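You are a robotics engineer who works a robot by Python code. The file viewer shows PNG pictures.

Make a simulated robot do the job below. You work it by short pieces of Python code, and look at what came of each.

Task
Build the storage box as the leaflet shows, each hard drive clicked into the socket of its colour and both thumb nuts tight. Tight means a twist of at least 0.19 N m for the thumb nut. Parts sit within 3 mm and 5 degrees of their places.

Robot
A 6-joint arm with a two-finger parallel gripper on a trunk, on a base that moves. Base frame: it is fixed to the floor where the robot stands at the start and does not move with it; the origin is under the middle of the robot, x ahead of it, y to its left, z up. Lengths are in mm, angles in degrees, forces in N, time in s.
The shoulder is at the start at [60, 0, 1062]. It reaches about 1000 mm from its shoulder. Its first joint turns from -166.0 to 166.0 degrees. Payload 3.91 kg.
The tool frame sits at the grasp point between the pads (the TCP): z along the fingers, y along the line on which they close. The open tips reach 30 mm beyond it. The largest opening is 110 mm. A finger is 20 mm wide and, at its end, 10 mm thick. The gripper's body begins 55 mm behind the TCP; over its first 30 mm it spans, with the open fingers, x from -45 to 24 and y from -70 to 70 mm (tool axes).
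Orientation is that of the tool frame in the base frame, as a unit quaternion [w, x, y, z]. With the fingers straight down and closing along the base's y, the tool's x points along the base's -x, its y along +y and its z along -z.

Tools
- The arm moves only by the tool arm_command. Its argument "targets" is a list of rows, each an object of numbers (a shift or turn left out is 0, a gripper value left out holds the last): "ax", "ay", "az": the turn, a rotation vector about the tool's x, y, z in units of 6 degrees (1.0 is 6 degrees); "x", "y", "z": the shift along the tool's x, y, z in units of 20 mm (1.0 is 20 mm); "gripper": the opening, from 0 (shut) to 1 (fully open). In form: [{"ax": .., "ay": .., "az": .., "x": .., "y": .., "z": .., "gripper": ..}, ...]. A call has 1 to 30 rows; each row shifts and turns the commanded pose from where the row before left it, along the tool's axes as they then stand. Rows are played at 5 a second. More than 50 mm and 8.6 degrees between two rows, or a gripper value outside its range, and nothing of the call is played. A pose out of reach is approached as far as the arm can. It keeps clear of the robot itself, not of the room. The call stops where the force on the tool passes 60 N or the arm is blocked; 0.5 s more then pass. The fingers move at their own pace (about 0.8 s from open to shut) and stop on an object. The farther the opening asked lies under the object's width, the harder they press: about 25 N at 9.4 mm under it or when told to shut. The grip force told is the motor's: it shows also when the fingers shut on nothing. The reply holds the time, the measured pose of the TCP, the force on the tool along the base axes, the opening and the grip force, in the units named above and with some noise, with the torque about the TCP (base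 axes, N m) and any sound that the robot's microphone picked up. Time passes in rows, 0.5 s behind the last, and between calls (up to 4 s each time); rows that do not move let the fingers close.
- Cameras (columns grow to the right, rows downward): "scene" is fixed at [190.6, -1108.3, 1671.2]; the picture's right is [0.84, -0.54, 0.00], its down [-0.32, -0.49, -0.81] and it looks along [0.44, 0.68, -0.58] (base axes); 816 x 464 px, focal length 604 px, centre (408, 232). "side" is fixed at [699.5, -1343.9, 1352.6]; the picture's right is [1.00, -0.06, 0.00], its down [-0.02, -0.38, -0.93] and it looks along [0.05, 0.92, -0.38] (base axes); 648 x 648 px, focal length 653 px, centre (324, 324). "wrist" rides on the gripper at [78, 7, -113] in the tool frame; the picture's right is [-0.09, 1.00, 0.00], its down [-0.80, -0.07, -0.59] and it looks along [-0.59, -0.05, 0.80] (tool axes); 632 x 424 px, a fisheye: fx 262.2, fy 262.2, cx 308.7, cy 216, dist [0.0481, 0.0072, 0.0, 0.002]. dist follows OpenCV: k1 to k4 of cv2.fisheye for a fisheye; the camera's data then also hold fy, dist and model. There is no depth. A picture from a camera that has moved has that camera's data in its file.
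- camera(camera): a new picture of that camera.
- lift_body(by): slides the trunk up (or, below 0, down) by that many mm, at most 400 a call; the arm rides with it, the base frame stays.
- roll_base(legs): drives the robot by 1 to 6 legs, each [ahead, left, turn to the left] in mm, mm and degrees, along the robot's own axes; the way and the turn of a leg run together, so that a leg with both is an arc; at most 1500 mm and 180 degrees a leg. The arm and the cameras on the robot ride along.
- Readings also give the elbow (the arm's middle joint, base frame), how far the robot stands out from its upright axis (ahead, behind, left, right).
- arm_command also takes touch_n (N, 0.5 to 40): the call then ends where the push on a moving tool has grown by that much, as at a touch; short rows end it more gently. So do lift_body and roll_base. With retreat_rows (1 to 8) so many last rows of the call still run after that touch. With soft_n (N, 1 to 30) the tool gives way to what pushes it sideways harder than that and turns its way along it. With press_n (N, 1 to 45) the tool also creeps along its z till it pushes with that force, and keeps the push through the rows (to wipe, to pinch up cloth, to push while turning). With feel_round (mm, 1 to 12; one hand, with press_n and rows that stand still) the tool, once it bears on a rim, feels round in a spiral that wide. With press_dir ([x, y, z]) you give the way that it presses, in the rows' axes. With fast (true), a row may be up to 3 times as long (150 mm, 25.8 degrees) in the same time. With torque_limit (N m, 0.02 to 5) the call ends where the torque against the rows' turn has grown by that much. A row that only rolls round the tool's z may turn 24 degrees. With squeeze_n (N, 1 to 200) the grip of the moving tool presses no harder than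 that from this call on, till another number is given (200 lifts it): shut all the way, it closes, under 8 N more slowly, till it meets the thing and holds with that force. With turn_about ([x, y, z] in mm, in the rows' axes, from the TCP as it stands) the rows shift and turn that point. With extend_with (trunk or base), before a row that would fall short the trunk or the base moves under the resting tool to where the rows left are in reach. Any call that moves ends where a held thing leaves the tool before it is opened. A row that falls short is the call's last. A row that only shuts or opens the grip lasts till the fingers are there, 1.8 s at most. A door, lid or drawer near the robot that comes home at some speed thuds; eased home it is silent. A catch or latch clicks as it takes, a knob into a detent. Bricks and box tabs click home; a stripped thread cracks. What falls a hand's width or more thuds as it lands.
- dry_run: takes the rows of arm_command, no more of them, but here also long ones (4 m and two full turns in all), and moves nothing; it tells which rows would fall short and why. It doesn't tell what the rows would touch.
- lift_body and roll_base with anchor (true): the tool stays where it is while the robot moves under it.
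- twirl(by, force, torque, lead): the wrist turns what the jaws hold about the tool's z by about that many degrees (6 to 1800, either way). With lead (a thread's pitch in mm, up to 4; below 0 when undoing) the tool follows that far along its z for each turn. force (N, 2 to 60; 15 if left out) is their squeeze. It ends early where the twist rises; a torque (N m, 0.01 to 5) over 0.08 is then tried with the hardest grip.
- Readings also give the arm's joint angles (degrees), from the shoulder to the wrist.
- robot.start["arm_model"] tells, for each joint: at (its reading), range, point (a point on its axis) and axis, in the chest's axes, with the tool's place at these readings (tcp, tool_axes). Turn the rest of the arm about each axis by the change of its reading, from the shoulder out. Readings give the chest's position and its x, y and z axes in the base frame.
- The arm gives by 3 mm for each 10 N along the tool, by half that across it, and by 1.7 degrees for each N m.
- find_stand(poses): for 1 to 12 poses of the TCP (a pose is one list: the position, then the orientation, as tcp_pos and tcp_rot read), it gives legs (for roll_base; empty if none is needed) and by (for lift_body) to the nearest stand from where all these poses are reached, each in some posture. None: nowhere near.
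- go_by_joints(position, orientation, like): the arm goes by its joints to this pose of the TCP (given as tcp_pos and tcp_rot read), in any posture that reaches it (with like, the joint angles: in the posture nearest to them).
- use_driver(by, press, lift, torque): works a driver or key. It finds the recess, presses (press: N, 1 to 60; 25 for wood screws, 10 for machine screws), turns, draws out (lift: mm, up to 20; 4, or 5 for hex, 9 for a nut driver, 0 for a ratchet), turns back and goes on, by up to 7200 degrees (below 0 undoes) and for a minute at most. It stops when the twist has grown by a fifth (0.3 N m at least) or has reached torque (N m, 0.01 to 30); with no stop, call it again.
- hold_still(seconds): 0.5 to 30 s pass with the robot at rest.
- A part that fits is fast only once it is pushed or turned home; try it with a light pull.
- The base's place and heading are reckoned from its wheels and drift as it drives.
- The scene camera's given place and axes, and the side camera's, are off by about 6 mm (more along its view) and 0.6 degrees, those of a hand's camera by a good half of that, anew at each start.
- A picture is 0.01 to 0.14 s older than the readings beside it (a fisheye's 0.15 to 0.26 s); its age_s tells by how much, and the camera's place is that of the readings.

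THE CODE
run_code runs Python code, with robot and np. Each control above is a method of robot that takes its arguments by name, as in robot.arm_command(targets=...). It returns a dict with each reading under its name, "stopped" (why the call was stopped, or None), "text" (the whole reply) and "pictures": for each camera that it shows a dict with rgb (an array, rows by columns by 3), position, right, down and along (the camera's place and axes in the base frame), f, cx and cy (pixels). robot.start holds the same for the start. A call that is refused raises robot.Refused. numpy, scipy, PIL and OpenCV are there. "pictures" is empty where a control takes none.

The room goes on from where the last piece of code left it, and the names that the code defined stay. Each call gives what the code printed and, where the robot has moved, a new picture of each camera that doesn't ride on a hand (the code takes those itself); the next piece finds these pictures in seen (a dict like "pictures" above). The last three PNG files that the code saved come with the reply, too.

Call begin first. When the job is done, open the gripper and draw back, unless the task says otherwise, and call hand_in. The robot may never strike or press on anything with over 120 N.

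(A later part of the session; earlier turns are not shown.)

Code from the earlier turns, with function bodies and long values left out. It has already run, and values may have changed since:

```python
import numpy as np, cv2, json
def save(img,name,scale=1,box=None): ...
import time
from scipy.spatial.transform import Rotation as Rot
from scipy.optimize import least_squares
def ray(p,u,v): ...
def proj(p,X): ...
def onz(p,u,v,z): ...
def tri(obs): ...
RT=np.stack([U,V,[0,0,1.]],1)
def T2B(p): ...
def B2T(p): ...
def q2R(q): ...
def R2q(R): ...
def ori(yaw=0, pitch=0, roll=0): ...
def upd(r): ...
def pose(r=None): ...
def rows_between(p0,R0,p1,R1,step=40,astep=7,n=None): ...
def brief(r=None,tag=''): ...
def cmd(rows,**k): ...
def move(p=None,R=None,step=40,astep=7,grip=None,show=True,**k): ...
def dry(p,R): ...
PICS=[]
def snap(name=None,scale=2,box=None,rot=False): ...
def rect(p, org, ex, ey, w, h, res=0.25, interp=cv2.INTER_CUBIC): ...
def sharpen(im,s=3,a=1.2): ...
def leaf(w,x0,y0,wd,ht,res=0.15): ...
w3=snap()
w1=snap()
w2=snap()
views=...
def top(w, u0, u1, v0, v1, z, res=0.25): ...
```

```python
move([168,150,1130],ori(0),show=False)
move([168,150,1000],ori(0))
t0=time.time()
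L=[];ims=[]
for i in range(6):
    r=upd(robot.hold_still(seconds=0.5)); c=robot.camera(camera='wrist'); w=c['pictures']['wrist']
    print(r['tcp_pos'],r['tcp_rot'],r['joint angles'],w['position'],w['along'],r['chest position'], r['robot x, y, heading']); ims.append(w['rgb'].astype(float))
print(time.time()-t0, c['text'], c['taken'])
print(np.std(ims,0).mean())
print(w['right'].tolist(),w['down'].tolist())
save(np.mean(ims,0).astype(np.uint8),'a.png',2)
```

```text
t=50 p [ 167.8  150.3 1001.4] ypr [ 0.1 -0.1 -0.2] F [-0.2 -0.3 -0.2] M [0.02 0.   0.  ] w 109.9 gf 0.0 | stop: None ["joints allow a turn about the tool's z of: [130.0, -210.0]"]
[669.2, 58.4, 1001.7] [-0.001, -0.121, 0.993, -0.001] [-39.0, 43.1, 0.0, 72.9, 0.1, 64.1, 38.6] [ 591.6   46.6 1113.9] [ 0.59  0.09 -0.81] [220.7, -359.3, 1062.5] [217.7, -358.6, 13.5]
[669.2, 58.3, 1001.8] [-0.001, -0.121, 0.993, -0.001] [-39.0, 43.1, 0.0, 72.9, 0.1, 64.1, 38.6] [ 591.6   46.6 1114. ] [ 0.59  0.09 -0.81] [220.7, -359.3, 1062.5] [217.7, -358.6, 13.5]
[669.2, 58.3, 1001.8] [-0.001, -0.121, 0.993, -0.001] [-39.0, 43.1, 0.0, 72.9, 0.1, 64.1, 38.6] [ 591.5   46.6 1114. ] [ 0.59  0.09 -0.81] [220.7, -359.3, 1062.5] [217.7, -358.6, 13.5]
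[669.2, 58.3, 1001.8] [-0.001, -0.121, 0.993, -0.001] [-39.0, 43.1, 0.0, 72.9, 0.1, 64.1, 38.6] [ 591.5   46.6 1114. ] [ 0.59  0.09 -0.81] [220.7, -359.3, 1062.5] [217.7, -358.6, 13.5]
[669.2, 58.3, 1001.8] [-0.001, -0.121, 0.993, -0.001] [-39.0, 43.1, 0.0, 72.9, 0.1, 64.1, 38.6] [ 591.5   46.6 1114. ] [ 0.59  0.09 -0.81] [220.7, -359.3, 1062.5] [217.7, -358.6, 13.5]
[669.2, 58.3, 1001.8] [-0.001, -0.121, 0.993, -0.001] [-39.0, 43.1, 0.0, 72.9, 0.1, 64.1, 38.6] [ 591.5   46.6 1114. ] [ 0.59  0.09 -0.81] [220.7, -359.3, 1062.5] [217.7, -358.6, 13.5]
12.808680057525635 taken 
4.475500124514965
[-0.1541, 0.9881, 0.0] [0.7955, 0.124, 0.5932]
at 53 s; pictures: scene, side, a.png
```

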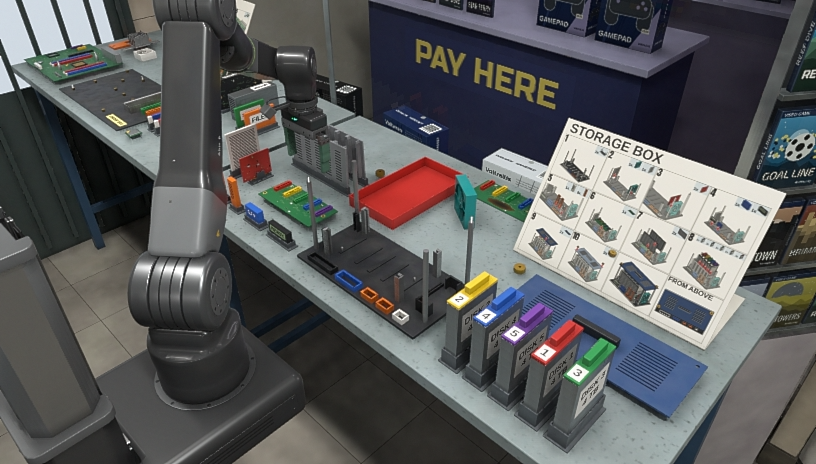

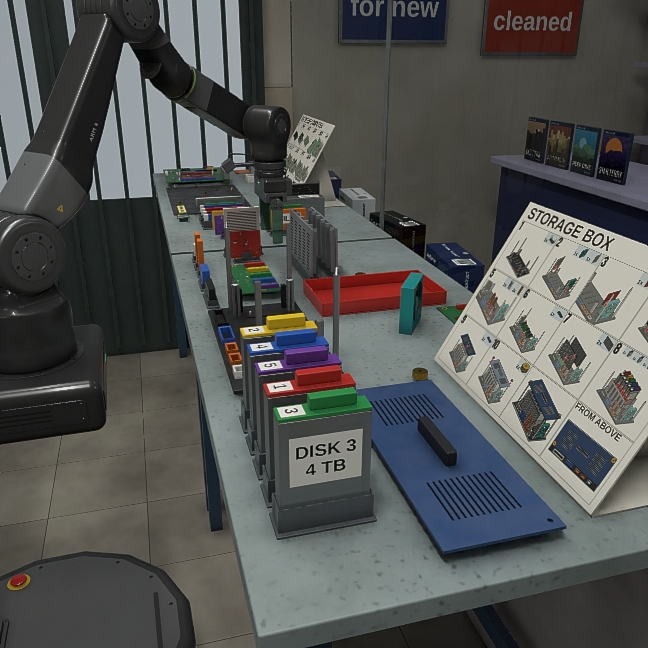

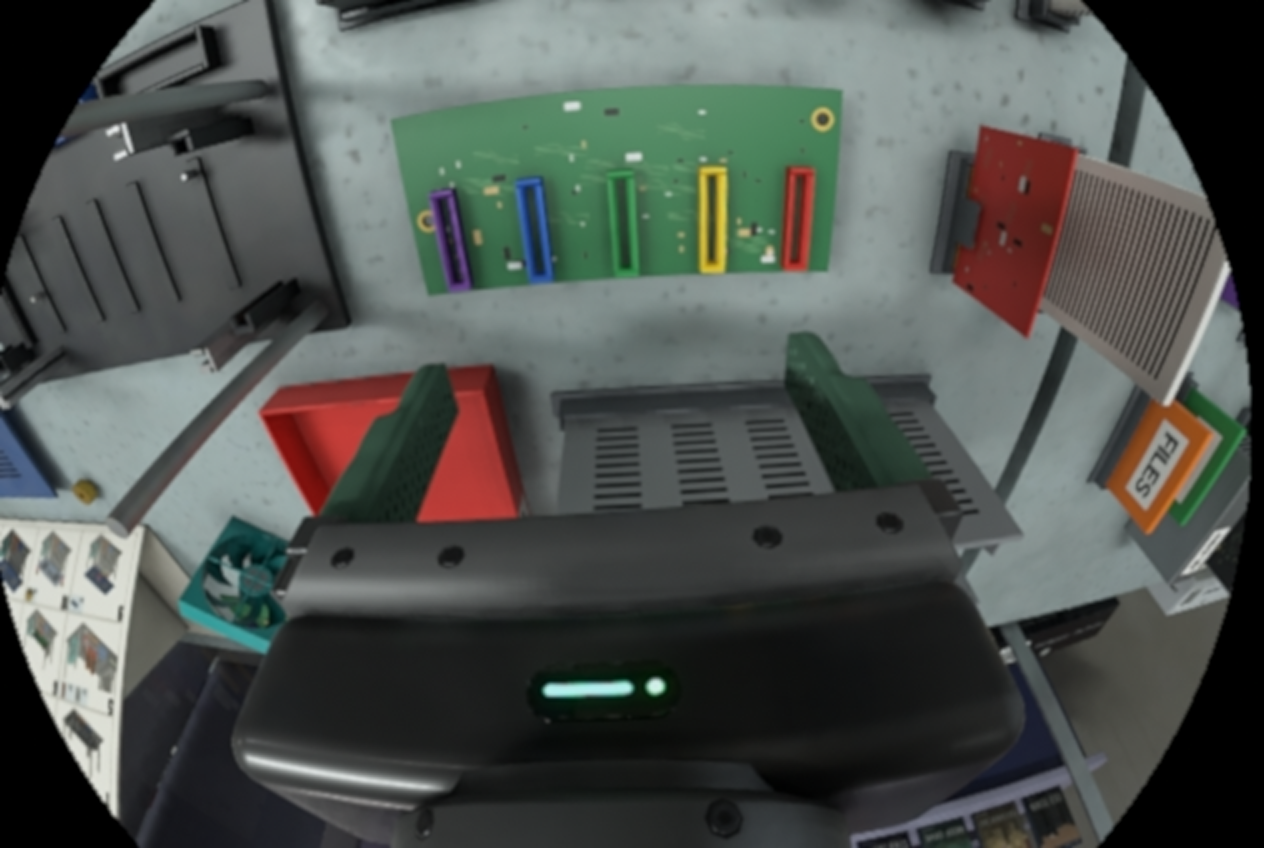

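```python
def snap(name=None,scale=2,box=None,n=2,quiet=False):
    r=upd(robot.hold_still(seconds=0.6))
    ws=[robot.camera(camera='wrist')['pictures']['wrist'] for i in range(n)]
    w=dict(ws[-1]); w['rgb']=np.round(np.mean([x['rgb'] for x in ws],0)).astype(np.uint8)
    w['tcp']=np.array(r['tcp_pos']); w['q']=np.array(r['tcp_rot']); w['joints']=r['joint angles']; w['gw']=r['grip_width']; w['id']=len(PICS)
    PICS.append(w)
    if 'fix' in globals(): fix(w)
    if name: save(w,name,scale,box)
    if not quiet: print('pic',w['id'],'cam T',np.round(B2T(w['position']),1))
    return w
t0=time.time()
c0=len(PICS)
views=[([168,150,1000],0,0,0),([120,150,1000],0,0,0),([140,200,1010],45,0,0),([100,230,1000],90,0,0),([60,200,1010],115,0,0),([130,150,1060],0,0,0),([140,110,1010],-45,0,0),([100,95,1000],-90,0,0),([40,110,1010],-135,0,0),([20,150,1010],-180,0,0),([100,150,1050],-90,0,0),([130,150,1010],0,20,0),([100,150,1010],0,35,0),([130,150,1020],0,0,15),([130,150,1020],0,0,-15),([140,150,965],0,0,0)]
for p,y,pt,ro in views:
    r=move(p,ori(y,pt,ro),show=False); 
    if r['stopped']: break
    snap()
print(time.time()-t0)
r=move([130,150,1100],ori(0))
```

```text
pic 18 cam T [  87.8  158.  1111.9]
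pic 19 cam T [  41.   155.8 1113.3]
pic 20 cam T [  79.5  150.1 1123.1]
pic 21 cam T [  91.   155.2 1113.5]
pic 22 cam T [  84.6  124.6 1122.9]
pic 23 cam T [  51.5  157.4 1171.6]
pic 24 cam T [  87.8  169.5 1123.6]
pic 25 cam T [ 105.2  174.  1113.8]
pic 26 cam T [ 103.2  163.  1119.7]
pic 27 cam T [ 104.6  161.5 1119.1]
pic 28 cam T [ 109.5  229.4 1161.3]
pic 29 cam T [  16.4  157.5 1088.6]
pic 30 cam T [ -29.7  159.4 1058.8]
pic 31 cam T [  51.   127.3 1128.1]
pic 32 cam T [  49.1  185.  1127. ]
pic 33 cam T [  61.   158.9 1076.2]
77.44788026809692
 t=90 p [ 129.2  147.1 1098.5] ypr [-0.  -0.3  0.5] F [-0.1  0.3 -0.6] M [-0.    0.02 -0.05] w 109.9 gf 0.0 | stop: None ["joints allow a turn about the tool's z of: [130.0, -210.0]"]
at 90 s; pictures: scene, side
```

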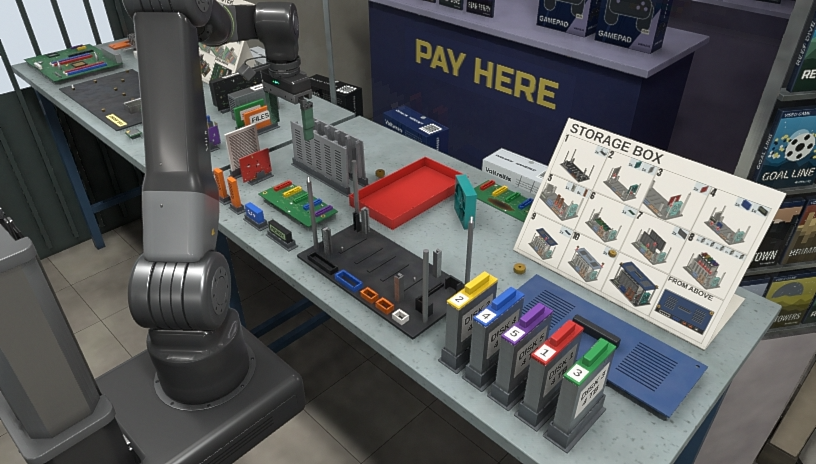

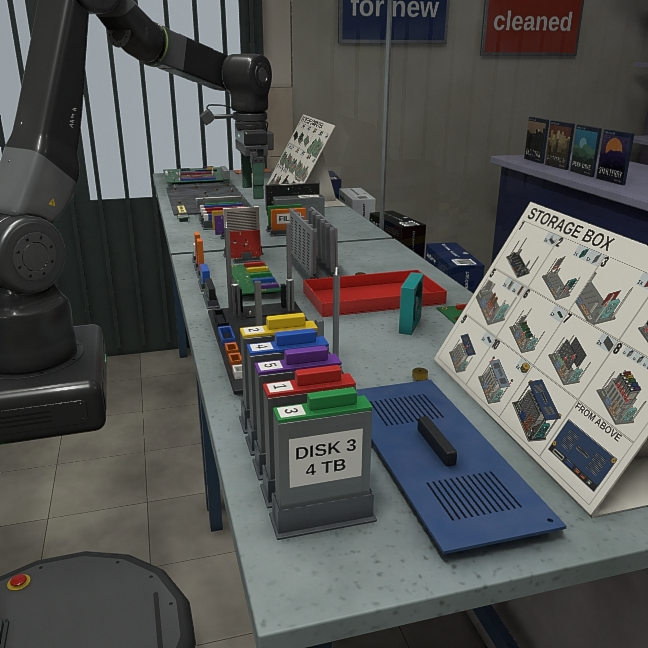

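```python
CAL=list(range(18,34))
# nominal camera-in-tool
def cam_in_tool(w):
    R=q2R(w['q']); C=np.stack([w['right'],w['down'],w['along']],1)
    return R.T@(w['position']-w['tcp']), R.T@C
cts=[cam_in_tool(PICS[i]) for i in range(len(PICS))]
cp0=np.mean([c[0] for c in cts],0); cR0=Rot.from_matrix([c[1] for c in cts]).mean().as_matrix()
print(cp0,np.std([c[0] for c in cts],0),cR0.T.round(4).tolist())
for w in PICS:
    if 'raw' not in w: w['raw']={k:np.array(w[k]) for k in ('position','right','down','along')}
def toolpose(w):
    C=np.stack([w['raw']['right'],w['raw']['down'],w['raw']['along']],1)
    C=Rot.from_matrix(C).as_matrix(); R=C@cR0.T
    return (w['tcp']+w['raw']['position']-R@cp0)/2,R
# mask of the gripper (open) in wrist picture
gm=np.zeros((424,632),np.uint8)
cv2.circle(gm,(309,216),305,255,-1)
cv2.fillPoly(gm,[np.array([[0,424],[110,360],[135,255],[155,250],[200,180],[228,176],[234,205],[215,255],[410,240],[388,190],[392,162],[415,165],[470,232],[490,245],[520,350],[632,424]])],0)
gm[:4]=0
def topm(w,u0,u1,v0,v1,z,res):
    ww=dict(w); ww['rgb']=gm; return top(ww,u0,u1,v0,v1,z,res)
ims=[top(PICS[i],30,190,30,330,897,1.0) for i in CAL]
save(np.vstack([np.hstack(ims[i*4:i*4+4]) for i in range(4)]),'a.png')
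```

```text
[  78.98    6.93 -112.42] [1.01 0.81 0.84] [[-0.0879, 0.9961, -0.0001], [-0.8009, -0.0707, -0.5946], [-0.5923, -0.0522, 0.804]]
at 90 s; pictures: a.png
```

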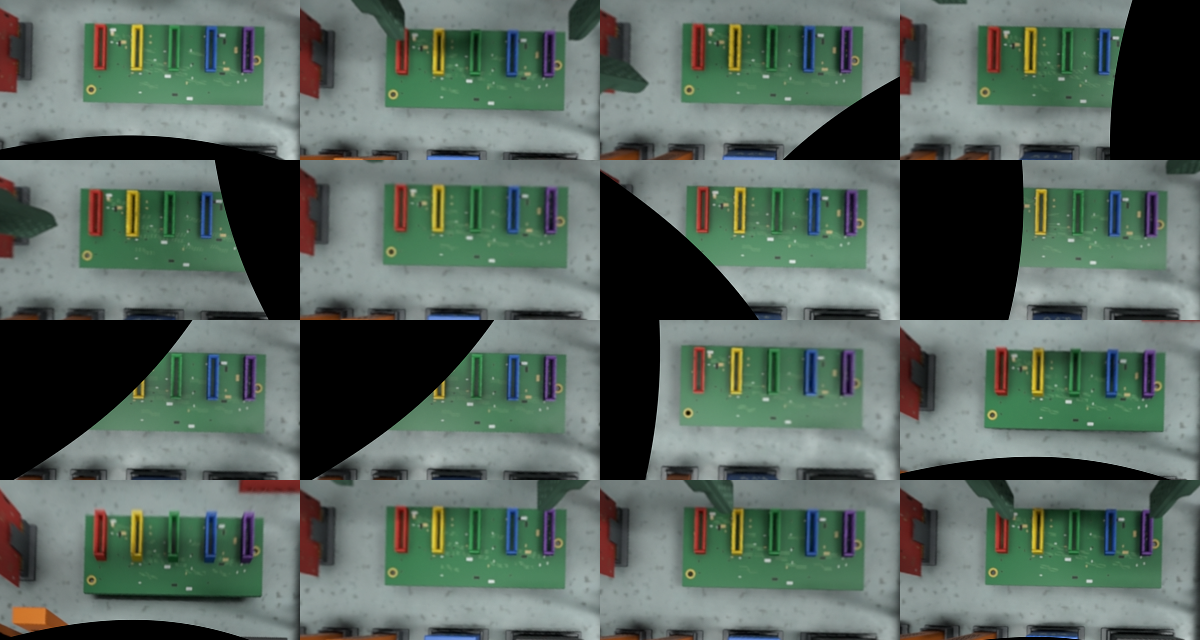

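```python
for w,c in zip(PICS,cts):
    print(w['id'],np.round(c[0],1),np.round(np.degrees(Rot.from_matrix(cR0.T@c[1]).as_rotvec()),2),w['joints'],np.round(B2T(w['tcp']),1),round(w['age_s'],2))
```

```text
0 [  77.9    6.6 -111.8] [ 0.15 -0.09 -0.06] [-5.8, 22.6, 0.0, 70.9, -0.1, 86.3, 5.2] [ 171.9 -167.9 1201.6] 0.24
1 [  80.7    5.7 -113.6] [-0.13 -0.02 -0.1 ] [24.5, 37.8, 0.0, 62.8, 18.8, 48.5, -33.4] [ 298.2 -441.3 1127.3] 0.25
2 [  78.6    7.3 -112.7] [-0.02 -0.04  0.01] [23.5, 50.6, 0.0, 41.8, 16.3, 56.0, -29.0] [ 386.6 -471.3 1121. ] 0.24
3 [  79.3    6.5 -113.6] [-0.06 -0.21 -0.02] [28.4, 56.9, 0.0, 30.4, 12.4, 59.6, -21.7] [ 388.6 -559.8 1120.6] 0.25
4 [  78.9    8.1 -111.4] [ 0.04 -0.07 -0.04] [27.8, 58.5, 0.0, 29.0, 1.7, 57.4, -3.4] [ 387.5 -590.4 1124.9] 0.23
5 [  78.2    6.7 -112.6] [-0.06  0.09  0.05] [31.1, 57.0, 0.0, 42.0, 5.3, 46.0, -8.7] [ 346.8 -609.4 1057.4] 0.23
6 [  81.2    6.6 -112. ] [ 0.04 -0.1  -0.09] [29.5, 52.9, 0.0, 46.5, 21.1, 51.5, -38.8] [ 349.3 -528.2 1059.8] 0.22
7 [  80.5    6.3 -112.5] [ 0.09  0.12 -0.02] [22.4, 46.6, 0.0, 57.0, 24.7, 48.2, -44.8] [ 350.  -418.6 1066.2] 0.25
8 [  78.9    6.9 -112.2] [0.16 0.06 0.  ] [27.7, 51.3, 0.0, 61.4, 20.2, 41.8, -40.2] [ 303.7 -490.7  984.4] 0.25
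9 [  78.8    7.3 -112.3] [-0.11 -0.08 -0.01] [33.7, 58.1, 0.0, 49.2, 13.6, 45.1, -26.0] [ 305.7 -598.7  982.2] 0.24
10 [  79.6    6.6 -111. ] [-0.08 -0.06 -0.  ] [35.4, 43.0, 0.0, 51.0, 0.0, 86.0, -35.9] [ 152.6 -560.2 1130.4] 0.23
11 [  79.6    6.5 -112.7] [-0.04  0.04  0.02] [18.1, 26.2, 0.0, 77.6, 0.0, 76.1, -18.5] [ 130.4 -363.1 1128.7] 0.24
12 [  78.6    6.6 -113.8] [ 0.21 -0.03  0.05] [-6.3, 20.3, 0.0, 85.5, -0.2, 74.2, 6.3] [ 131.1 -167.6 1130.1] 0.22
13 [  79.5    6.2 -111.4] [0.02 0.14 0.16] [-27.0, 22.9, 0.0, 82.1, 0.2, 75.0, 26.9] [ 129.2   -1.1 1131.2] 0.23
14 [  79.6    5.  -111.2] [0.03 0.02 0.13] [-45.4, 35.1, 0.0, 63.8, 0.1, 81.1, 44.9] [ 128.8  201.1 1132. ] 0.24
15 [  78.3    6.7 -113.7] [ 0.03 -0.04  0.03] [-35.8, 48.8, 0.0, 41.0, 0.2, 89.8, 35.8] [ 260.2  179.3 1126.5] 0.24
16 [  80.3    5.8 -112.3] [ 0.04  0.07 -0.07] [-20.4, 41.3, 0.0, 53.3, 0.0, 85.4, 20.1] [ 279.6   -1.5 1132. ] 0.23
17 [  76.8    6.7 -112.2] [0.07 0.12 0.05] [-1.7, 39.2, 0.0, 57.4, -0.1, 83.2, 1.4] [ 278.4 -199.7 1129.7] 0.24
18 [  79.5    7.3 -113.9] [-0.1   0.04  0.02] [-39.0, 43.0, 0.0, 73.4, 0.1, 63.3, 38.6] [167.4 151.3 998. ] 0.24
19 [  78.7    6.9 -111.7] [-0.   -0.04 -0.08] [-42.1, 38.5, 0.0, 81.2, 0.1, 60.1, 42.2] [ 119.6  148.8 1001.6] 0.26
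20 [  78.     7.8 -112.8] [-0.01 -0.06 -0.  ] [-44.7, 43.1, 0.0, 71.3, 0.0, 65.9, -0.7] [ 139.6  199.7 1010. ] 0.23
21 [  77.5    8.5 -113.2] [ 0.01  0.14 -0.03] [-50.0, 42.5, 0.0, 74.2, -0.6, 63.2, -39.7] [100.8 231.8 999.9] 0.24
22 [  77.6    8.9 -112.8] [-0.12  0.    0.12] [-50.9, 36.0, 0.0, 83.8, 0.2, 59.8, -64.6] [  60.   199.3 1010.5] 0.24
23 [  79.1    6.6 -112.9] [-0.01 -0.01 -0.2 ] [-41.5, 35.5, 0.0, 75.6, 0.2, 68.8, 41.0] [ 130.4  151.3 1058.5] 0.24
24 [  80.6    6.  -113.1] [-0.03  0.06 -0.01] [-37.3, 37.3, 0.0, 81.5, -0.1, 61.3, 82.1] [ 140.3  107.9 1010.6] 0.23
25 [  77.9    7.8 -112.9] [-0.13 -0.15 -0.06] [-39.1, 33.6, 0.0, 89.9, -0.2, 56.2, 128.9] [  98.1   96.1 1000.9] 0.24
26 [  77.5    7.1 -112.2] [-0.02 -0.1  -0.03] [-44.2, 29.5, 0.0, 95.4, 0.6, 55.2, 172.7] [  48.1  107.8 1007.6] 0.24
27 [  78.9    7.1 -111.3] [-0.06  0.07 -0.03] [-43.8, 29.5, 0.0, 95.2, 1.2, 55.4, 172.6] [  47.3  106.4 1008. ] 0.23
28 [  78.3    6.6 -111.1] [-0.01  0.12 -0.11] [-43.6, 33.5, 0.0, 80.7, 0.0, 65.8, 133.1] [ 103.1  151.1 1050.2] 0.24
29 [  78.6    8.3 -112.7] [ 0.02 -0.03  0.07] [-46.6, 34.4, 0.0, 93.7, -22.5, 40.1, 62.2] [ 128.5  148.8 1009.2] 0.25
30 [  78.8    7.6 -113.1] [ 0.07 -0.01  0.01] [-50.2, 31.5, 0.0, 109.3, -62.7, 29.6, 103.7] [  99.9  151.8 1011.8] 0.23
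31 [  80.1    7.5 -111.2] [ 0.01 -0.11  0.01] [-36.5, 35.3, 0.0, 82.0, 14.8, 54.3, 28.5] [ 131.5  149.  1019.1] 0.24
32 [  79.6    7.3 -112.9] [0.08 0.03 0.13] [-45.5, 42.2, 0.0, 74.4, -10.9, 74.4, 49.0] [ 128.6  148.9 1019.7] 0.23
33 [  79.4    6.4 -111.3] [-0.08  0.15  0.08] [-40.9, 43.5, 0.0, 79.4, 0.0, 57.0, 40.8] [140.3 151.9 964.9] 0.23
at 90 s; pictures: none, as the robot has not moved
```

```python
def gray(im): return cv2.cvtColor(im,cv2.COLOR_RGB2GRAY).astype(np.float32)
def hp(g,s=8): return cv2.GaussianBlur(g,(0,0),1.0)-cv2.GaussianBlur(g,(0,0),s)
def subpix(res):
    _,mx,_,(x,y)=cv2.minMaxLoc(res)
    if x==0 or y==0 or x==res.shape[1]-1 or y==res.shape[0]-1: return None
    dx=0.5*(res[y,x-1]-res[y,x+1])/(res[y,x-1]-2*res[y,x]+res[y,x+1]); dy=0.5*(res[y-1,x]-res[y+1,x])/(res[y-1,x]-2*res[y,x]+res[y+1,x])
    return x+dx,y+dy,mx
def track(ids,ref,box,z,maskf,res=0.4,hw=16,sr=22,nmax=120,thr=0.75,q=0.02):
    u0,u1,v0,v1=box
    G={i:hp(gray(top(PICS[i],*box,z,res))) for i in ids}; M={i:topm(PICS[i],*box,z,res)>250 for i in ids}
    yy,xx=np.mgrid[:G[ref].shape[0],:G[ref].shape[1]]
    m=(maskf(u1-yy*res,v1-xx*res)&M[ref]).astype(np.uint8)
    m[:hw+sr+1]=0;m[-hw-sr-1:]=0;m[:,:hw+sr+1]=0;m[:,-hw-sr-1:]=0
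    pts=cv2.goodFeaturesToTrack(G[ref],nmax,q,14,mask=m,blockSize=9)[:,0].astype(int)
    tr=[]
    for x,y in pts:
        T=G[ref][y-hw:y+hw+1,x-hw:x+hw+1]; obs=[]
        for i in ids:
            if not M[i][y-hw-8:y+hw+9,x-hw-8:x+hw+9].all(): continue
            sres=subpix(cv2.matchTemplate(G[i][y-hw-sr:y+hw+sr+1,x-hw-sr:x+hw+sr+1],T,cv2.TM_CCOEFF_NORMED))
            if sres is None or sres[2]<thr: continue
            X=T2B([u1-(y+sres[1]-sr)*res,v1-(x+sres[0]-sr)*res,z]); obs.append((i,*proj(PICS[i],X)))
        if len(obs)>=4: tr.append((T2B([u1-y*res,v1-x*res,z]),obs))
    return tr
def mboard(u,v):
    m=(u>88)&(u<112)&(v>70)&(v<248)
    for vc in (99,137,174,211): m|=(abs(v-vc)<7)&(u>100)&(u<162)
    return m
def mtab(u,v): return ((u>55)&(u<72)&(v>20)&(v<350))|((u>70)&(u<215)&(((v>265)&(v<300))|((v>25)&(v<48))))|((u>182)&(u<215)&(v>60)&(v<330))
trB=track(CAL,18,(30,220,10,350),897,mboard,hw=12)
trT=track(CAL,18,(20,240,-10,380),880,mtab,hw=18,thr=0.7)
print(len(trB),len(trT),sum(len(t[1]) for t in trB),sum(len(t[1]) for t in trT))
def projf(Xc,k=PICS[0]['dist'],f=262.2,cx=308.7,cy=216.):
    r=np.hypot(Xc[:,0],Xc[:,1]); t=np.arctan2(r,Xc[:,2]); td=t*(1+k[0]*t**2+k[1]*t**4+k[2]*t**6+k[3]*t**8); sc=td/np.maximum(r,1e-9)
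    return np.stack([cx+f*Xc[:,0]*sc,cy+f*Xc[:,1]*sc],1)
from scipy.sparse import lil_matrix
def BA(tr,ids,sp=0.7,sa=0.1,src='cam',intr=False):
    ix={i:n for n,i in enumerate(ids)}
    P0=[];R0=[]
    for i in ids:
        w=PICS[i]
        if src=='cam': C=Rot.from_matrix(np.stack([w['raw']['right'],w['raw']['down'],w['raw']['along']],1)).as_matrix(); R=C@cR0.T; p=w['raw']['position']-R@cp0
        else: R=q2R(w['q']); p=w['tcp']
        P0.append(p);R0.append(R)
    P0=np.array(P0);R0=np.array(R0)
    oi=np.array([ix[o[0]] for t in tr for o in t[1]]); oj=np.array([j for j,t in enumerate(tr) for o in t[1]]); uv=np.array([o[1:] for t in tr for o in t[1]])
    n=len(ids);m=len(tr)
    x0=np.r_[np.zeros(9+6*n),np.concatenate([t[0] for t in tr])]
    def f(x):
        cp=cp0+x[:3]; cR=Rot.from_rotvec(np.radians(x[3:6])).as_matrix()@cR0
        d=x[9:9+6*n].reshape(n,6); X=x[9+6*n:].reshape(m,3)
        R=Rot.from_rotvec(np.radians(d[:,3:])).as_matrix()@R0; p=P0+d[:,:3]
        C=R@cR; c=p+R@cp
        Xc=np.einsum('nij,ni->nj',C[oi],X[oj]-c[oi])
        e=(projf(Xc,f=262.2+x[6],cx=308.7+x[7],cy=216+x[8])-uv).ravel()/0.25
        e=np.sign(e)*np.sqrt(2*np.log1p(e**2/2))
        return np.r_[e,(d/[sp,sp,sp,sa,sa,sa]).ravel(),x[:3]/4,x[3:6]/0.6,x[6:9]/(3 if intr else 0.001)]
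    Sp=lil_matrix((2*len(oi)+6*n+9,len(x0)),dtype=int)
    for k in range(len(oi)):
        Sp[2*k:2*k+2,:9]=1; Sp[2*k:2*k+2,9+6*oi[k]:15+6*oi[k]]=1; Sp[2*k:2*k+2,9+6*n+3*oj[k]:12+6*n+3*oj[k]]=1
    for k in range(6*n): Sp[2*len(oi)+k,9+k]=1
    for k in range(9): Sp[2*len(oi)+6*n+k,k]=1
    from scipy.optimize._numdiff import approx_derivative,group_columns
    grp=group_columns(Sp)
    so=least_squares(f,x0,jac=lambda x:approx_derivative(f,x,sparsity=(Sp,grp),abs_step=1e-5,method='2-point').toarray(),max_nfev=40)
    x=so.x; cov=np.linalg.inv(so.jac.T@so.jac)
    e=so.fun[:2*len(oi)]*0.25
    print(src,'cost',round(so.cost,1),'med px',np.median(abs(e)).round(3),'mount',x[:9],'sd',np.sqrt(np.diag(cov))[:9],'pose rms',np.std(x[9:9+6*n].reshape(n,6),0))
    return x,x[9:9+6*n].reshape(n,6),B2T(x[9+6*n:].reshape(m,3))
t0=time.time()
for src in ('cam','tcp'):
    x,d,X=BA(trB+trT,CAL,src=src)
    print(np.median(X[:len(trB),2]),np.median(X[len(trB):,2]),time.time()-t0)
    if src=='cam': print(d)
```

```text
29 97 367 971
cam cost 557.5 med px 0.063 mount [  6.13   0.27 -12.62  -0.34  -0.21   0.42   0.    -0.     0.  ] sd [0.32 0.27 1.37 0.04 0.04 0.18 0.   0.   0.  ] pose rms [1.26 0.86 0.73 0.04 0.06 0.06]
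889.7529267430435 870.5735180279818 8.282417297363281
[[ 0.19 -0.72 -0.18 -0.01 -0.05 -0.03]
 [ 0.44  1.03  0.84  0.02 -0.01  0.03]
 [-0.83  0.48 -0.01  0.02  0.   -0.  ]
 [ 0.   -1.2   0.4  -0.02  0.   -0.03]
 [ 0.26 -0.33  0.05 -0.04 -0.03  0.07]
 [-0.22  0.65 -1.26  0.08  0.06 -0.13]
 [ 0.63  0.09 -0.33 -0.06 -0.05 -0.02]
 [-0.67  0.26 -0.29  0.06  0.01  0.06]
 [-0.15  0.19  0.33 -0.03  0.02 -0.01]
 [-0.02  0.68  0.52  0.03  0.01 -0.05]
 [-0.87 -0.96  0.17 -0.05  0.   -0.03]
 [ 3.06  0.79  0.71  0.02 -0.07  0.12]
 [-3.26 -1.35 -2.02 -0.03  0.21 -0.11]
 [-0.23  1.68  0.62  0.07 -0.06  0.04]
 [ 1.63 -1.17 -0.23 -0.06 -0.06  0.05]
 [ 0.04 -0.13  0.68 -0.01  0.01  0.03]]
tcp cost 567.4 med px 0.063 mount [  5.48   0.8  -12.12  -0.33  -0.26   0.43   0.    -0.     0.  ] sd [0.32 0.27 1.37 0.04 0.04 0.18 0.   0.   0.  ] pose rms [1.34 0.93 0.84 0.04 0.07 0.05]
889.7774709997115 870.6295413541683 16.9337797164917
at 90 s; pictures: none, as the robot has not moved
```

```python
for intr in (False,True):
    x,d,X=BA(trB+trT,CAL,sp=1.2,sa=0.15,src='cam',intr=intr)
    print(np.median(X[:len(trB),2]),np.median(X[len(trB):,2]))
    x2,d2,X2=BA(trB+trT,CAL,sp=1.2,sa=0.15,src='tcp',intr=intr)
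    print(np.c_[d[:,:3]@RT,d2[:,:3]@RT,d[:,3:]@RT,d2[:,3:]@RT])
Xt=X[len(trB):]; A=np.c_[Xt[:,:2],np.ones(len(Xt))]; c=np.linalg.lstsq(A,Xt[:,2],rcond=None)[0]; print(c*[1000,1000,1],np.std(A@c-Xt[:,2]))
save(PICS[18],'a.png',6,(170,140,470,270))
```

```text
cam cost 515.3 med px 0.063 mount [  5.78   0.35 -10.72  -0.33  -0.2    0.6    0.    -0.     0.  ] sd [0.5  0.4  2.09 0.05 0.05 0.22 0.   0.   0.  ] pose rms [1.37 0.98 1.   0.06 0.09 0.1 ]
890.5774786571245 871.4802817660437
tcp cost 519.2 med px 0.063 mount [  5.15   0.86 -10.39  -0.33  -0.25   0.61   0.    -0.     0.  ] sd [0.5  0.4  2.09 0.05 0.05 0.22 0.   0.   0.  ] pose rms [1.47 1.04 1.08 0.06 0.1  0.1 ]
[[-0.22 -0.76  0.   -0.3  -0.91  1.65 -0.02 -0.06 -0.02  0.   -0.14 -0.03]
 [ 0.98  1.04  0.99  1.53  0.36  0.29  0.01 -0.01  0.05 -0.07 -0.    0.08]
 [-0.76  0.59  0.01  0.22  0.87  0.33  0.01 -0.01  0.01 -0.05 -0.04 -0.03]
 [-0.3  -1.41  0.52 -0.75 -0.68  1.16 -0.02 -0.   -0.02 -0.05  0.04  0.07]
 [ 0.27 -0.22  0.07 -0.55 -0.02  0.51 -0.07 -0.02  0.08 -0.04  0.03 -0.02]
 [ 0.17  0.76 -1.74  0.29 -0.13 -1.28  0.09  0.05 -0.11 -0.03  0.06  0.04]
 [ 0.52  0.   -0.27 -1.    0.61  0.47 -0.08 -0.04 -0.   -0.04 -0.07  0.03]
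 [-0.72  0.41 -0.12  0.06 -0.24  0.53  0.06 -0.03  0.08 -0.    0.05  0.03]
 [ 0.01  0.35  0.46 -0.01  0.17  0.17 -0.05  0.04  0.   -0.01  0.06 -0.04]
 [ 0.25  0.77  0.67  1.35  1.22 -0.32  0.02  0.02 -0.04 -0.   -0.02  0.  ]
 [-1.13 -1.26 -0.17 -0.71 -1.33 -1.51 -0.07 -0.02 -0.02 -0.05 -0.05  0.12]
 [ 3.16  0.14  0.93  3.62  0.93  1.11 -0.06 -0.06  0.14 -0.03 -0.04  0.07]
 [-4.13 -0.71 -2.83 -4.28 -0.63 -2.78  0.22  0.27 -0.32  0.23  0.28 -0.31]
 [ 0.34  1.67  0.59 -0.56  1.77 -0.7   0.04 -0.13  0.05 -0.04 -0.1  -0.01]
 [ 1.5  -1.27 -0.32  0.95 -1.18  0.08 -0.07  0.    0.06  0.03  0.06 -0.07]
 [ 0.1  -0.08  1.23  0.17 -0.79  0.28 -0.02  0.01  0.05  0.13 -0.06  0.06]]
cam cost 515.1 med px 0.063 mount [  5.8    0.34 -11.02  -0.31  -0.3    0.6    0.57  -0.07   0.75] sd [0.53 0.41 2.12 0.09 0.14 0.23 0.72 0.48 0.97] pose rms [1.37 0.98 0.99 0.06 0.09 0.1 ]
890.649615487753 871.6634065294256
tcp cost 518.6 med px 0.063 mount [  5.19   0.87 -10.75  -0.31  -0.36   0.61   0.71  -0.03   0.86] sd [0.53 0.41 2.12 0.09 0.14 0.23 0.72 0.48 0.97] pose rms [1.46 1.03 1.07 0.06 0.1  0.1 ]
[[-0.23 -0.76 -0.01 -0.32 -0.91  1.64 -0.02 -0.04 -0.02  0.01 -0.12 -0.03]
 [ 1.    1.04  1.01  1.55  0.36  0.31  0.01 -0.02  0.05 -0.07 -0.02  0.08]
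 [-0.75  0.58 -0.    0.22  0.86  0.32  0.01  0.    0.01 -0.05 -0.03 -0.03]
 [-0.31 -1.42  0.49 -0.76 -0.7   1.14 -0.03  0.   -0.02 -0.06  0.04  0.07]
 [ 0.27 -0.21  0.07 -0.54 -0.01  0.51 -0.07 -0.03  0.08 -0.04  0.02 -0.02]
 [ 0.18  0.77 -1.73  0.31 -0.12 -1.26  0.09  0.05 -0.11 -0.03  0.06  0.04]
 [ 0.51  0.01 -0.28 -1.    0.62  0.46 -0.08 -0.03 -0.   -0.04 -0.06  0.03]
 [-0.73  0.42 -0.13  0.05 -0.23  0.52  0.07 -0.03  0.08 -0.    0.06  0.03]
 [ 0.02  0.36  0.45  0.    0.18  0.16 -0.05  0.04  0.   -0.    0.06 -0.04]
 [ 0.26  0.77  0.67  1.36  1.22 -0.33  0.02  0.02 -0.04  0.   -0.02  0.  ]
 [-1.14 -1.29 -0.15 -0.72 -1.37 -1.49 -0.09 -0.01 -0.02 -0.07 -0.05  0.12]
 [ 3.12  0.15  0.94  3.57  0.93  1.11 -0.06 -0.07  0.14 -0.03 -0.05  0.07]
 [-4.13 -0.7  -2.81 -4.28 -0.61 -2.75  0.22  0.26 -0.32  0.22  0.27 -0.31]
 [ 0.35  1.63  0.58 -0.55  1.73 -0.7   0.04 -0.14  0.05 -0.04 -0.1  -0.01]
 [ 1.52 -1.23 -0.32  0.97 -1.13  0.08 -0.06 -0.    0.06  0.04  0.05 -0.07]
 [ 0.1  -0.08  1.24  0.17 -0.79  0.29 -0.01  0.    0.05  0.13 -0.07  0.06]]
[ -3.24  -2.7  872.82] 1.472008460143503
at 90 s; pictures: a.png
```

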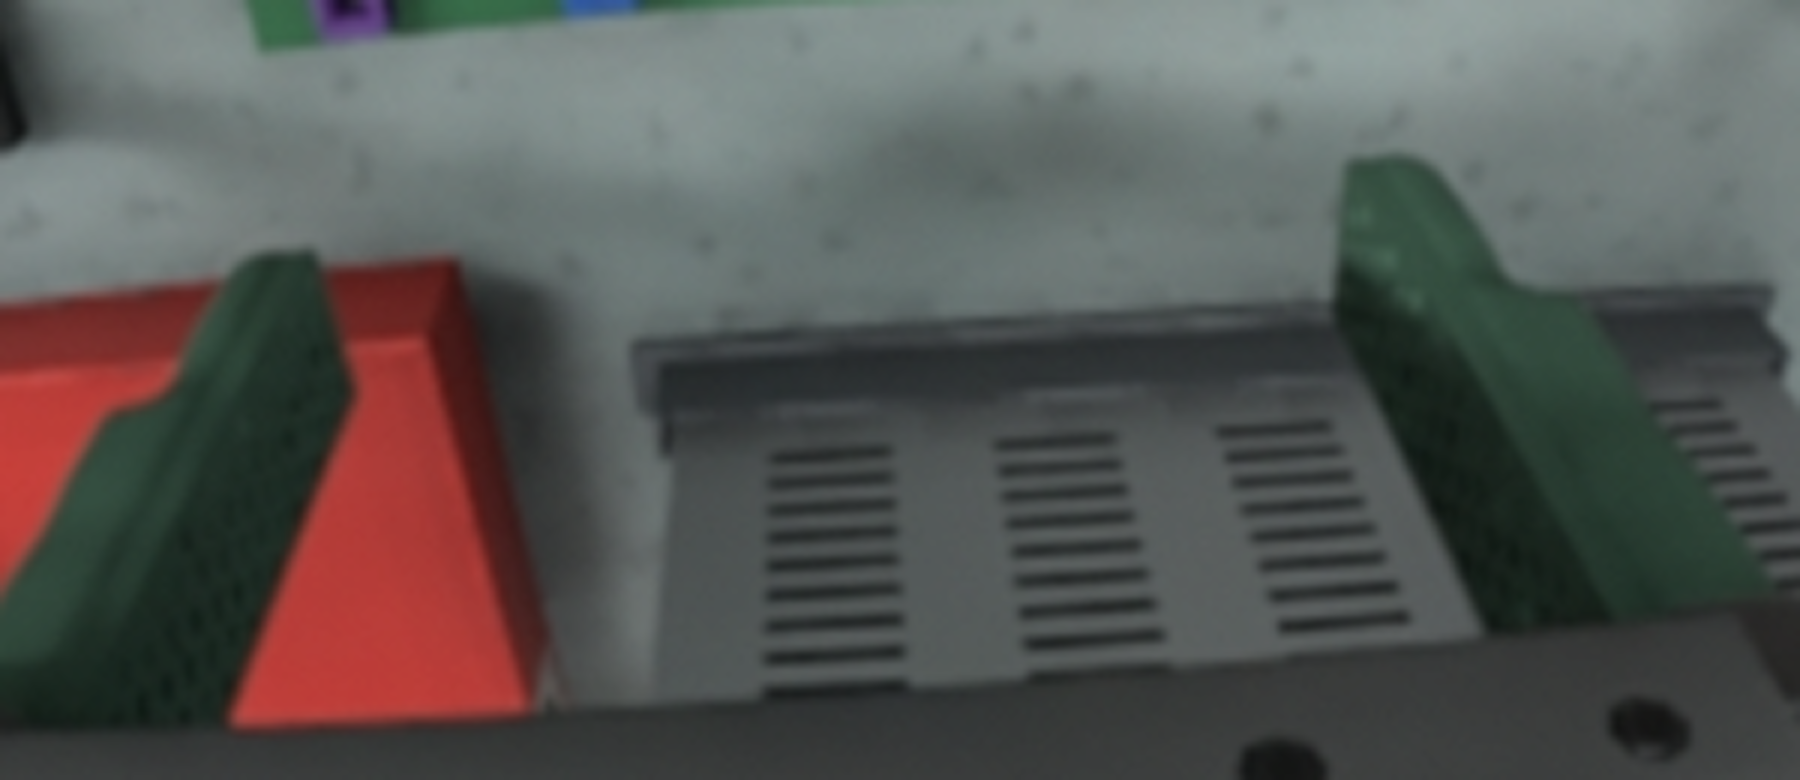

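```python
tips=np.array([[10,55,30],[-10,55,30],[10,-55,30],[-10,-55,30.]])
obs=np.array([(394.1,166.6),(392.1,192.1),(222.3,181.6),(228.8,204.6)])
for m in ([0]*6,[5.8,0.35,-10.7,-0.33,-0.2,0.6],[5,0.35,-6,-0.33,-0.2,0.6]):
    cp=cp0+m[:3]; cR=Rot.from_rotvec(np.radians(m[3:])).as_matrix()@cR0
    print(projf((tips-cp)@cR)-obs)
```

```text
[[ 3.   -4.42]
 [ 2.31 -1.98]
 [-1.99 -5.41]
 [-0.69 -2.12]]
[[-3.09 -5.07]
 [-2.97 -4.47]
 [ 3.98 -5.04]
 [ 4.78 -3.49]]
[[-1.03 -3.09]
 [-1.12 -1.96]
 [ 1.87 -2.72]
 [ 2.99 -0.73]]
at 90 s; pictures: none, as the robot has not moved
```

```python
CMD={'p':None,'R':None}
def sync(): CMD['p'],CMD['R']=pose()
def move(p=None,R=None,step=40,astep=7,grip=None,show=True,n=None,**k):
    p0,R0=CMD['p'],CMD['R']
    p1=p0 if p is None else np.asarray(p,float); R1=R0 if R is None else R
    rows=rows_between(p0,R0,p1,R1,step,astep,n)
    if grip is not None: rows[0]['gripper']=grip/110.
    for i in range(0,len(rows),30):
        r=cmd(rows[i:i+30],**k)
        if r['stopped']: break
    if r['stopped']: sync()
    else:
        CMD['p'],CMD['R']=p1.copy(),R1.copy()
        pm,Rm=pose()
        if np.linalg.norm(pm-p1)>5 or Rot.from_matrix(Rm.T@R1).magnitude()>0.03: print('!! off by',np.round(pm-p1,1),np.degrees(Rot.from_matrix(Rm.T@R1).magnitude()).round(1))
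    if show or r['stopped']: brief(r)
    return r
_snap=snap
def snap(*a,**k):
    w=_snap(*a,**k); w['cmd']=(CMD['p'].copy(),CMD['R'].copy()); return w
sync()
c1=len(PICS)
for p in [(150,150,1000),(151,150,1000),(152,150,1000),(155,150,1000),(155,151,1000),(155,155,1000),(155,155,995),(155,155,980),(150,150,1000),(130,150,1000),(130,120,1000),(150,150,1000)]:
    move(p,ori(0),show=False); w=snap(n=1,quiet=True)
    print(w['id'],p,np.round(B2T(w['tcp'])-p,1),np.round(B2T(w['raw']['position'] if 'raw' in w else w['position'])-ori(0)@cp0-p,1),w['joints'])
```

```text
34 (150, 150, 1000) [1.4 1.2 1.2] [1.2 1.8 0.7] [-40.1, 41.5, 0.0, 76.0, -0.1, 62.3, 40.0]
35 (151, 150, 1000) [2.  1.3 1.4] [1.8 0.1 0.2] [-40.1, 41.6, 0.0, 75.8, -0.1, 62.4, 40.0]
36 (152, 150, 1000) [ 2.5 -0.   1.4] [1.6 1.  0.9] [-40.0, 41.7, 0.0, 75.7, -0.1, 62.4, 39.9]
37 (155, 150, 1000) [ 2.2 -0.3  0.6] [-0.2  0.7  0.6] [-39.8, 41.9, 0.0, 75.3, -0.1, 62.6, 39.7]
38 (155, 151, 1000) [ 0.6  0.8 -0.5] [2.3 0.3 1.1] [-39.9, 41.9, 0.0, 75.1, -0.1, 62.8, 39.8]
39 (155, 155, 1000) [0.4 2.3 2.3] [0.5 1.3 1. ] [-40.2, 42.2, 0.0, 74.6, -0.1, 63.0, 40.1]
40 (155, 155, 995) [2.5 1.3 0.7] [0.7 0.5 0.1] [-40.1, 42.6, 0.0, 74.8, -0.1, 62.4, 40.0]
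41 (155, 155, 980) [1.6 0.5 1. ] [ 1.  -0.3  1. ] [-40.1, 43.7, 0.0, 75.6, -0.1, 60.4, 40.0]
42 (150, 150, 1000) [2.6 2.6 0.9] [0.5 1.6 0.6] [-40.2, 41.5, 0.0, 75.9, -0.1, 62.4, 40.1]
43 (130, 150, 1000) [0.7 1.7 1. ] [0.7 1.6 0.7] [-41.6, 39.6, 0.0, 79.3, -0.1, 60.9, 41.5]
44 (130, 120, 1000) [2.1 0.4 2.6] [1.  1.3 2.8] [-39.0, 37.8, 0.0, 82.3, -0.1, 59.8, 38.9]
45 (150, 150, 1000) [2.  1.1 3.1] [2.2 1.3 3.1] [-40.2, 41.4, 0.0, 75.7, -0.1, 62.7, 40.1]
at 104 s; pictures: scene, side
```

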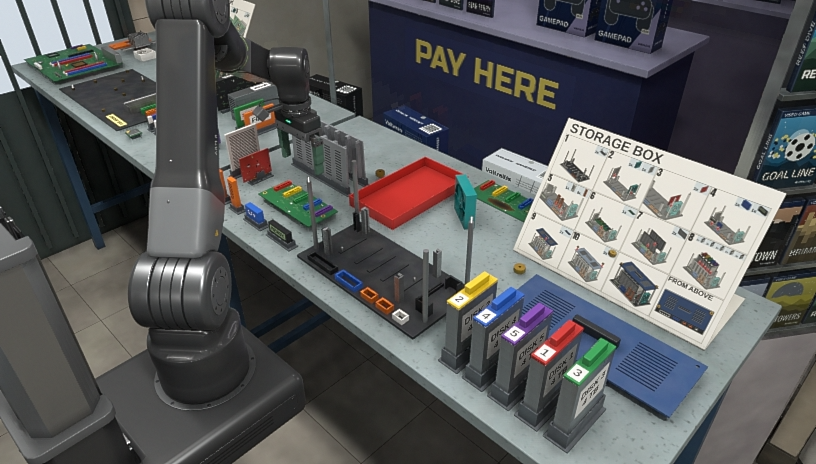

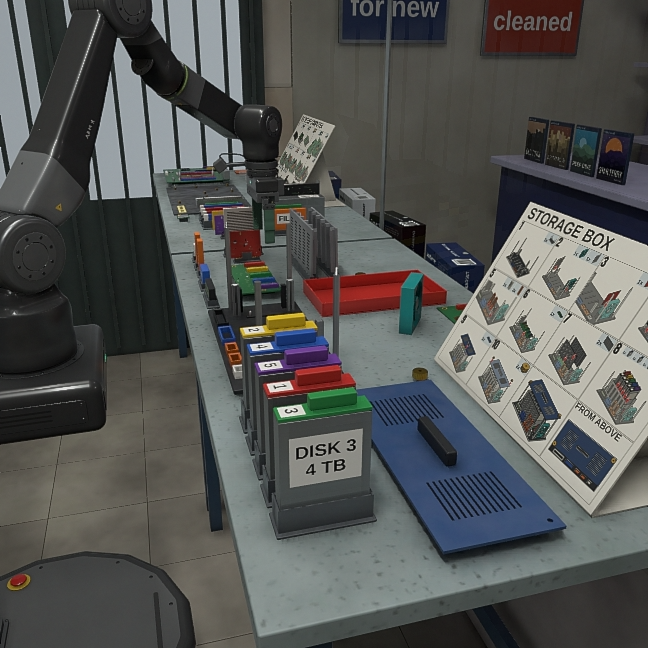

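```python
def addraw():
    for w in PICS:
        if 'raw' not in w: w['raw']={k:np.array(w[k]) for k in ('position','right','down','along')}
addraw()
ids=list(range(18,27))+[28]+list(range(c1,c1+12))
tB=track(ids,18,(30,220,10,350),896,mboard,hw=12); tT=track(ids,18,(20,240,-10,380),879,mtab,hw=18,thr=0.7)
x,d,X=BA(tB+tT,ids,sp=0.9,sa=0.09,src='cam')
AM=robot.start['arm_model']
def FK(j):
    p=np.array(AM['tcp'],float); R=np.array(AM['tool_axes'],float).T
    for k in reversed(range(7)):
        a=np.array(AM['axis'][k]); 
        if np.linalg.norm(a)<0.5: continue
        Q=Rot.from_rotvec(a/np.linalg.norm(a)*np.radians(j[k]-AM['at'][k])).as_matrix(); c=np.array(AM['point'][k])
        p=c+Q@(p-c); R=Q@R
    return p,R
Rch=Rot.from_euler('z',13.54,degrees=True).as_matrix(); pch=np.array([220.3,-359.6,1062.])
for n,i in enumerate(ids):
    w=PICS[i]; C=Rot.from_matrix(np.stack([w['raw']['right'],w['raw']['down'],w['raw']['along']],1)).as_matrix(); R=C@cR0.T; p=w['raw']['position']-R@cp0+d[n,:3]
    R=Rot.from_rotvec(np.radians(d[n,3:])).as_matrix()@R
    pf,Rf=FK(w['joints']); pf=pch+Rch@pf; Rf=Rch@Rf
    s_=''
    if 'cmd' in w: s_=str(np.round(B2T(p)-w['cmd'][0],2))+str(np.degrees(Rot.from_matrix(RT.T@R@w['cmd'][1].T).as_rotvec()).round(2))
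    print(i,'true-FK',np.round((p-pf)@RT,2),np.degrees(Rot.from_matrix(R@Rf.T).as_rotvec()@RT).round(2),'true-cmd',s_)
```

```text
cam cost 548.3 med px 0.058 mount [ 6.55  0.59 -0.04 -0.35 -0.21  0.4   0.    0.    0.  ] sd [0.39 0.37 3.99 0.04 0.04 0.43 0.   0.   0.  ] pose rms [0.66 0.56 0.45 0.04 0.04 0.04]
18 true-FK [-0.7   1.55 -1.69] [-0.1   0.03 -0.02] true-cmd 
19 true-FK [-0.65  2.   -1.48] [-0.12  0.1   0.02] true-cmd 
20 true-FK [-0.79  3.03 -0.95] [-0.06 -0.05  0.11] true-cmd 
21 true-FK [-2.18  3.06 -1.58] [-0.18  0.11  0.07] true-cmd 
22 true-FK [-2.18  2.45 -1.08] [-0.11  0.1  -0.02] true-cmd 
23 true-FK [-1.21  1.88 -1.4 ] [-0.21  0.1   0.09] true-cmd 
24 true-FK [-1.17  1.55 -1.56] [-0.2  -0.    0.05] true-cmd 
25 true-FK [-1.91  1.16 -1.73] [-0.22  0.18  0.06] true-cmd 
26 true-FK [-2.11  1.   -0.92] [-0.06  0.01 -0.06] true-cmd 
28 true-FK [-1.45  1.78 -0.81] [-0.1  -0.02  0.07] true-cmd 
34 true-FK [-1.27  1.82 -1.71] [-0.16  0.1   0.02] true-cmd [1.27 0.73 0.42][-0.03 -0.1  -0.1 ]
35 true-FK [-0.79  1.35 -1.86] [-0.16  0.09  0.02] true-cmd [1.52 0.89 0.36][-0.03 -0.11 -0.1 ]
36 true-FK [-0.8   1.46 -1.39] [-0.16  0.1   0.01] true-cmd [1.5  0.59 0.39][-0.03 -0.1  -0.11]
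37 true-FK [-1.08  1.52 -1.63] [-0.18  0.05  0.02] true-cmd [0.78 0.29 0.32][-0.04 -0.15 -0.1 ]
38 true-FK [-0.8   1.68 -1.87] [-0.17  0.05  0.02] true-cmd [1.1  0.72 1.12][-0.04 -0.15 -0.1 ]
39 true-FK [-1.17  1.65 -1.6 ] [-0.14  0.07  0.03] true-cmd [1.13 0.77 1.12][-0.01 -0.13 -0.09]
40 true-FK [-1.18  1.77 -1.87] [-0.16  0.06  0.01] true-cmd [1.85 0.26 0.97][-0.03 -0.14 -0.12]
41 true-FK [-1.5   1.87 -2.25] [-0.22  0.15  0.02] true-cmd [1.46 0.32 0.92][-0.02 -0.13 -0.1 ]
42 true-FK [-1.2   2.   -1.78] [-0.18  0.06  0.02] true-cmd [1.11 1.95 0.87][-0.05 -0.14 -0.1 ]
43 true-FK [-1.08  1.55 -1.35] [-0.17  0.09  0.03] true-cmd [0.62 1.07 1.62][-0.03 -0.11 -0.09]
44 true-FK [-0.46  1.8  -1.51] [-0.11  0.06  0.03] true-cmd [1.48 0.77 2.59][-0.05 -0.07 -0.08]
45 true-FK [-1.12  2.14 -2.04] [-0.17  0.06  0.03] true-cmd [1.56 2.39 2.59][-0.04 -0.14 -0.1 ]
at 104 s; pictures: none, as the robot has not moved
```

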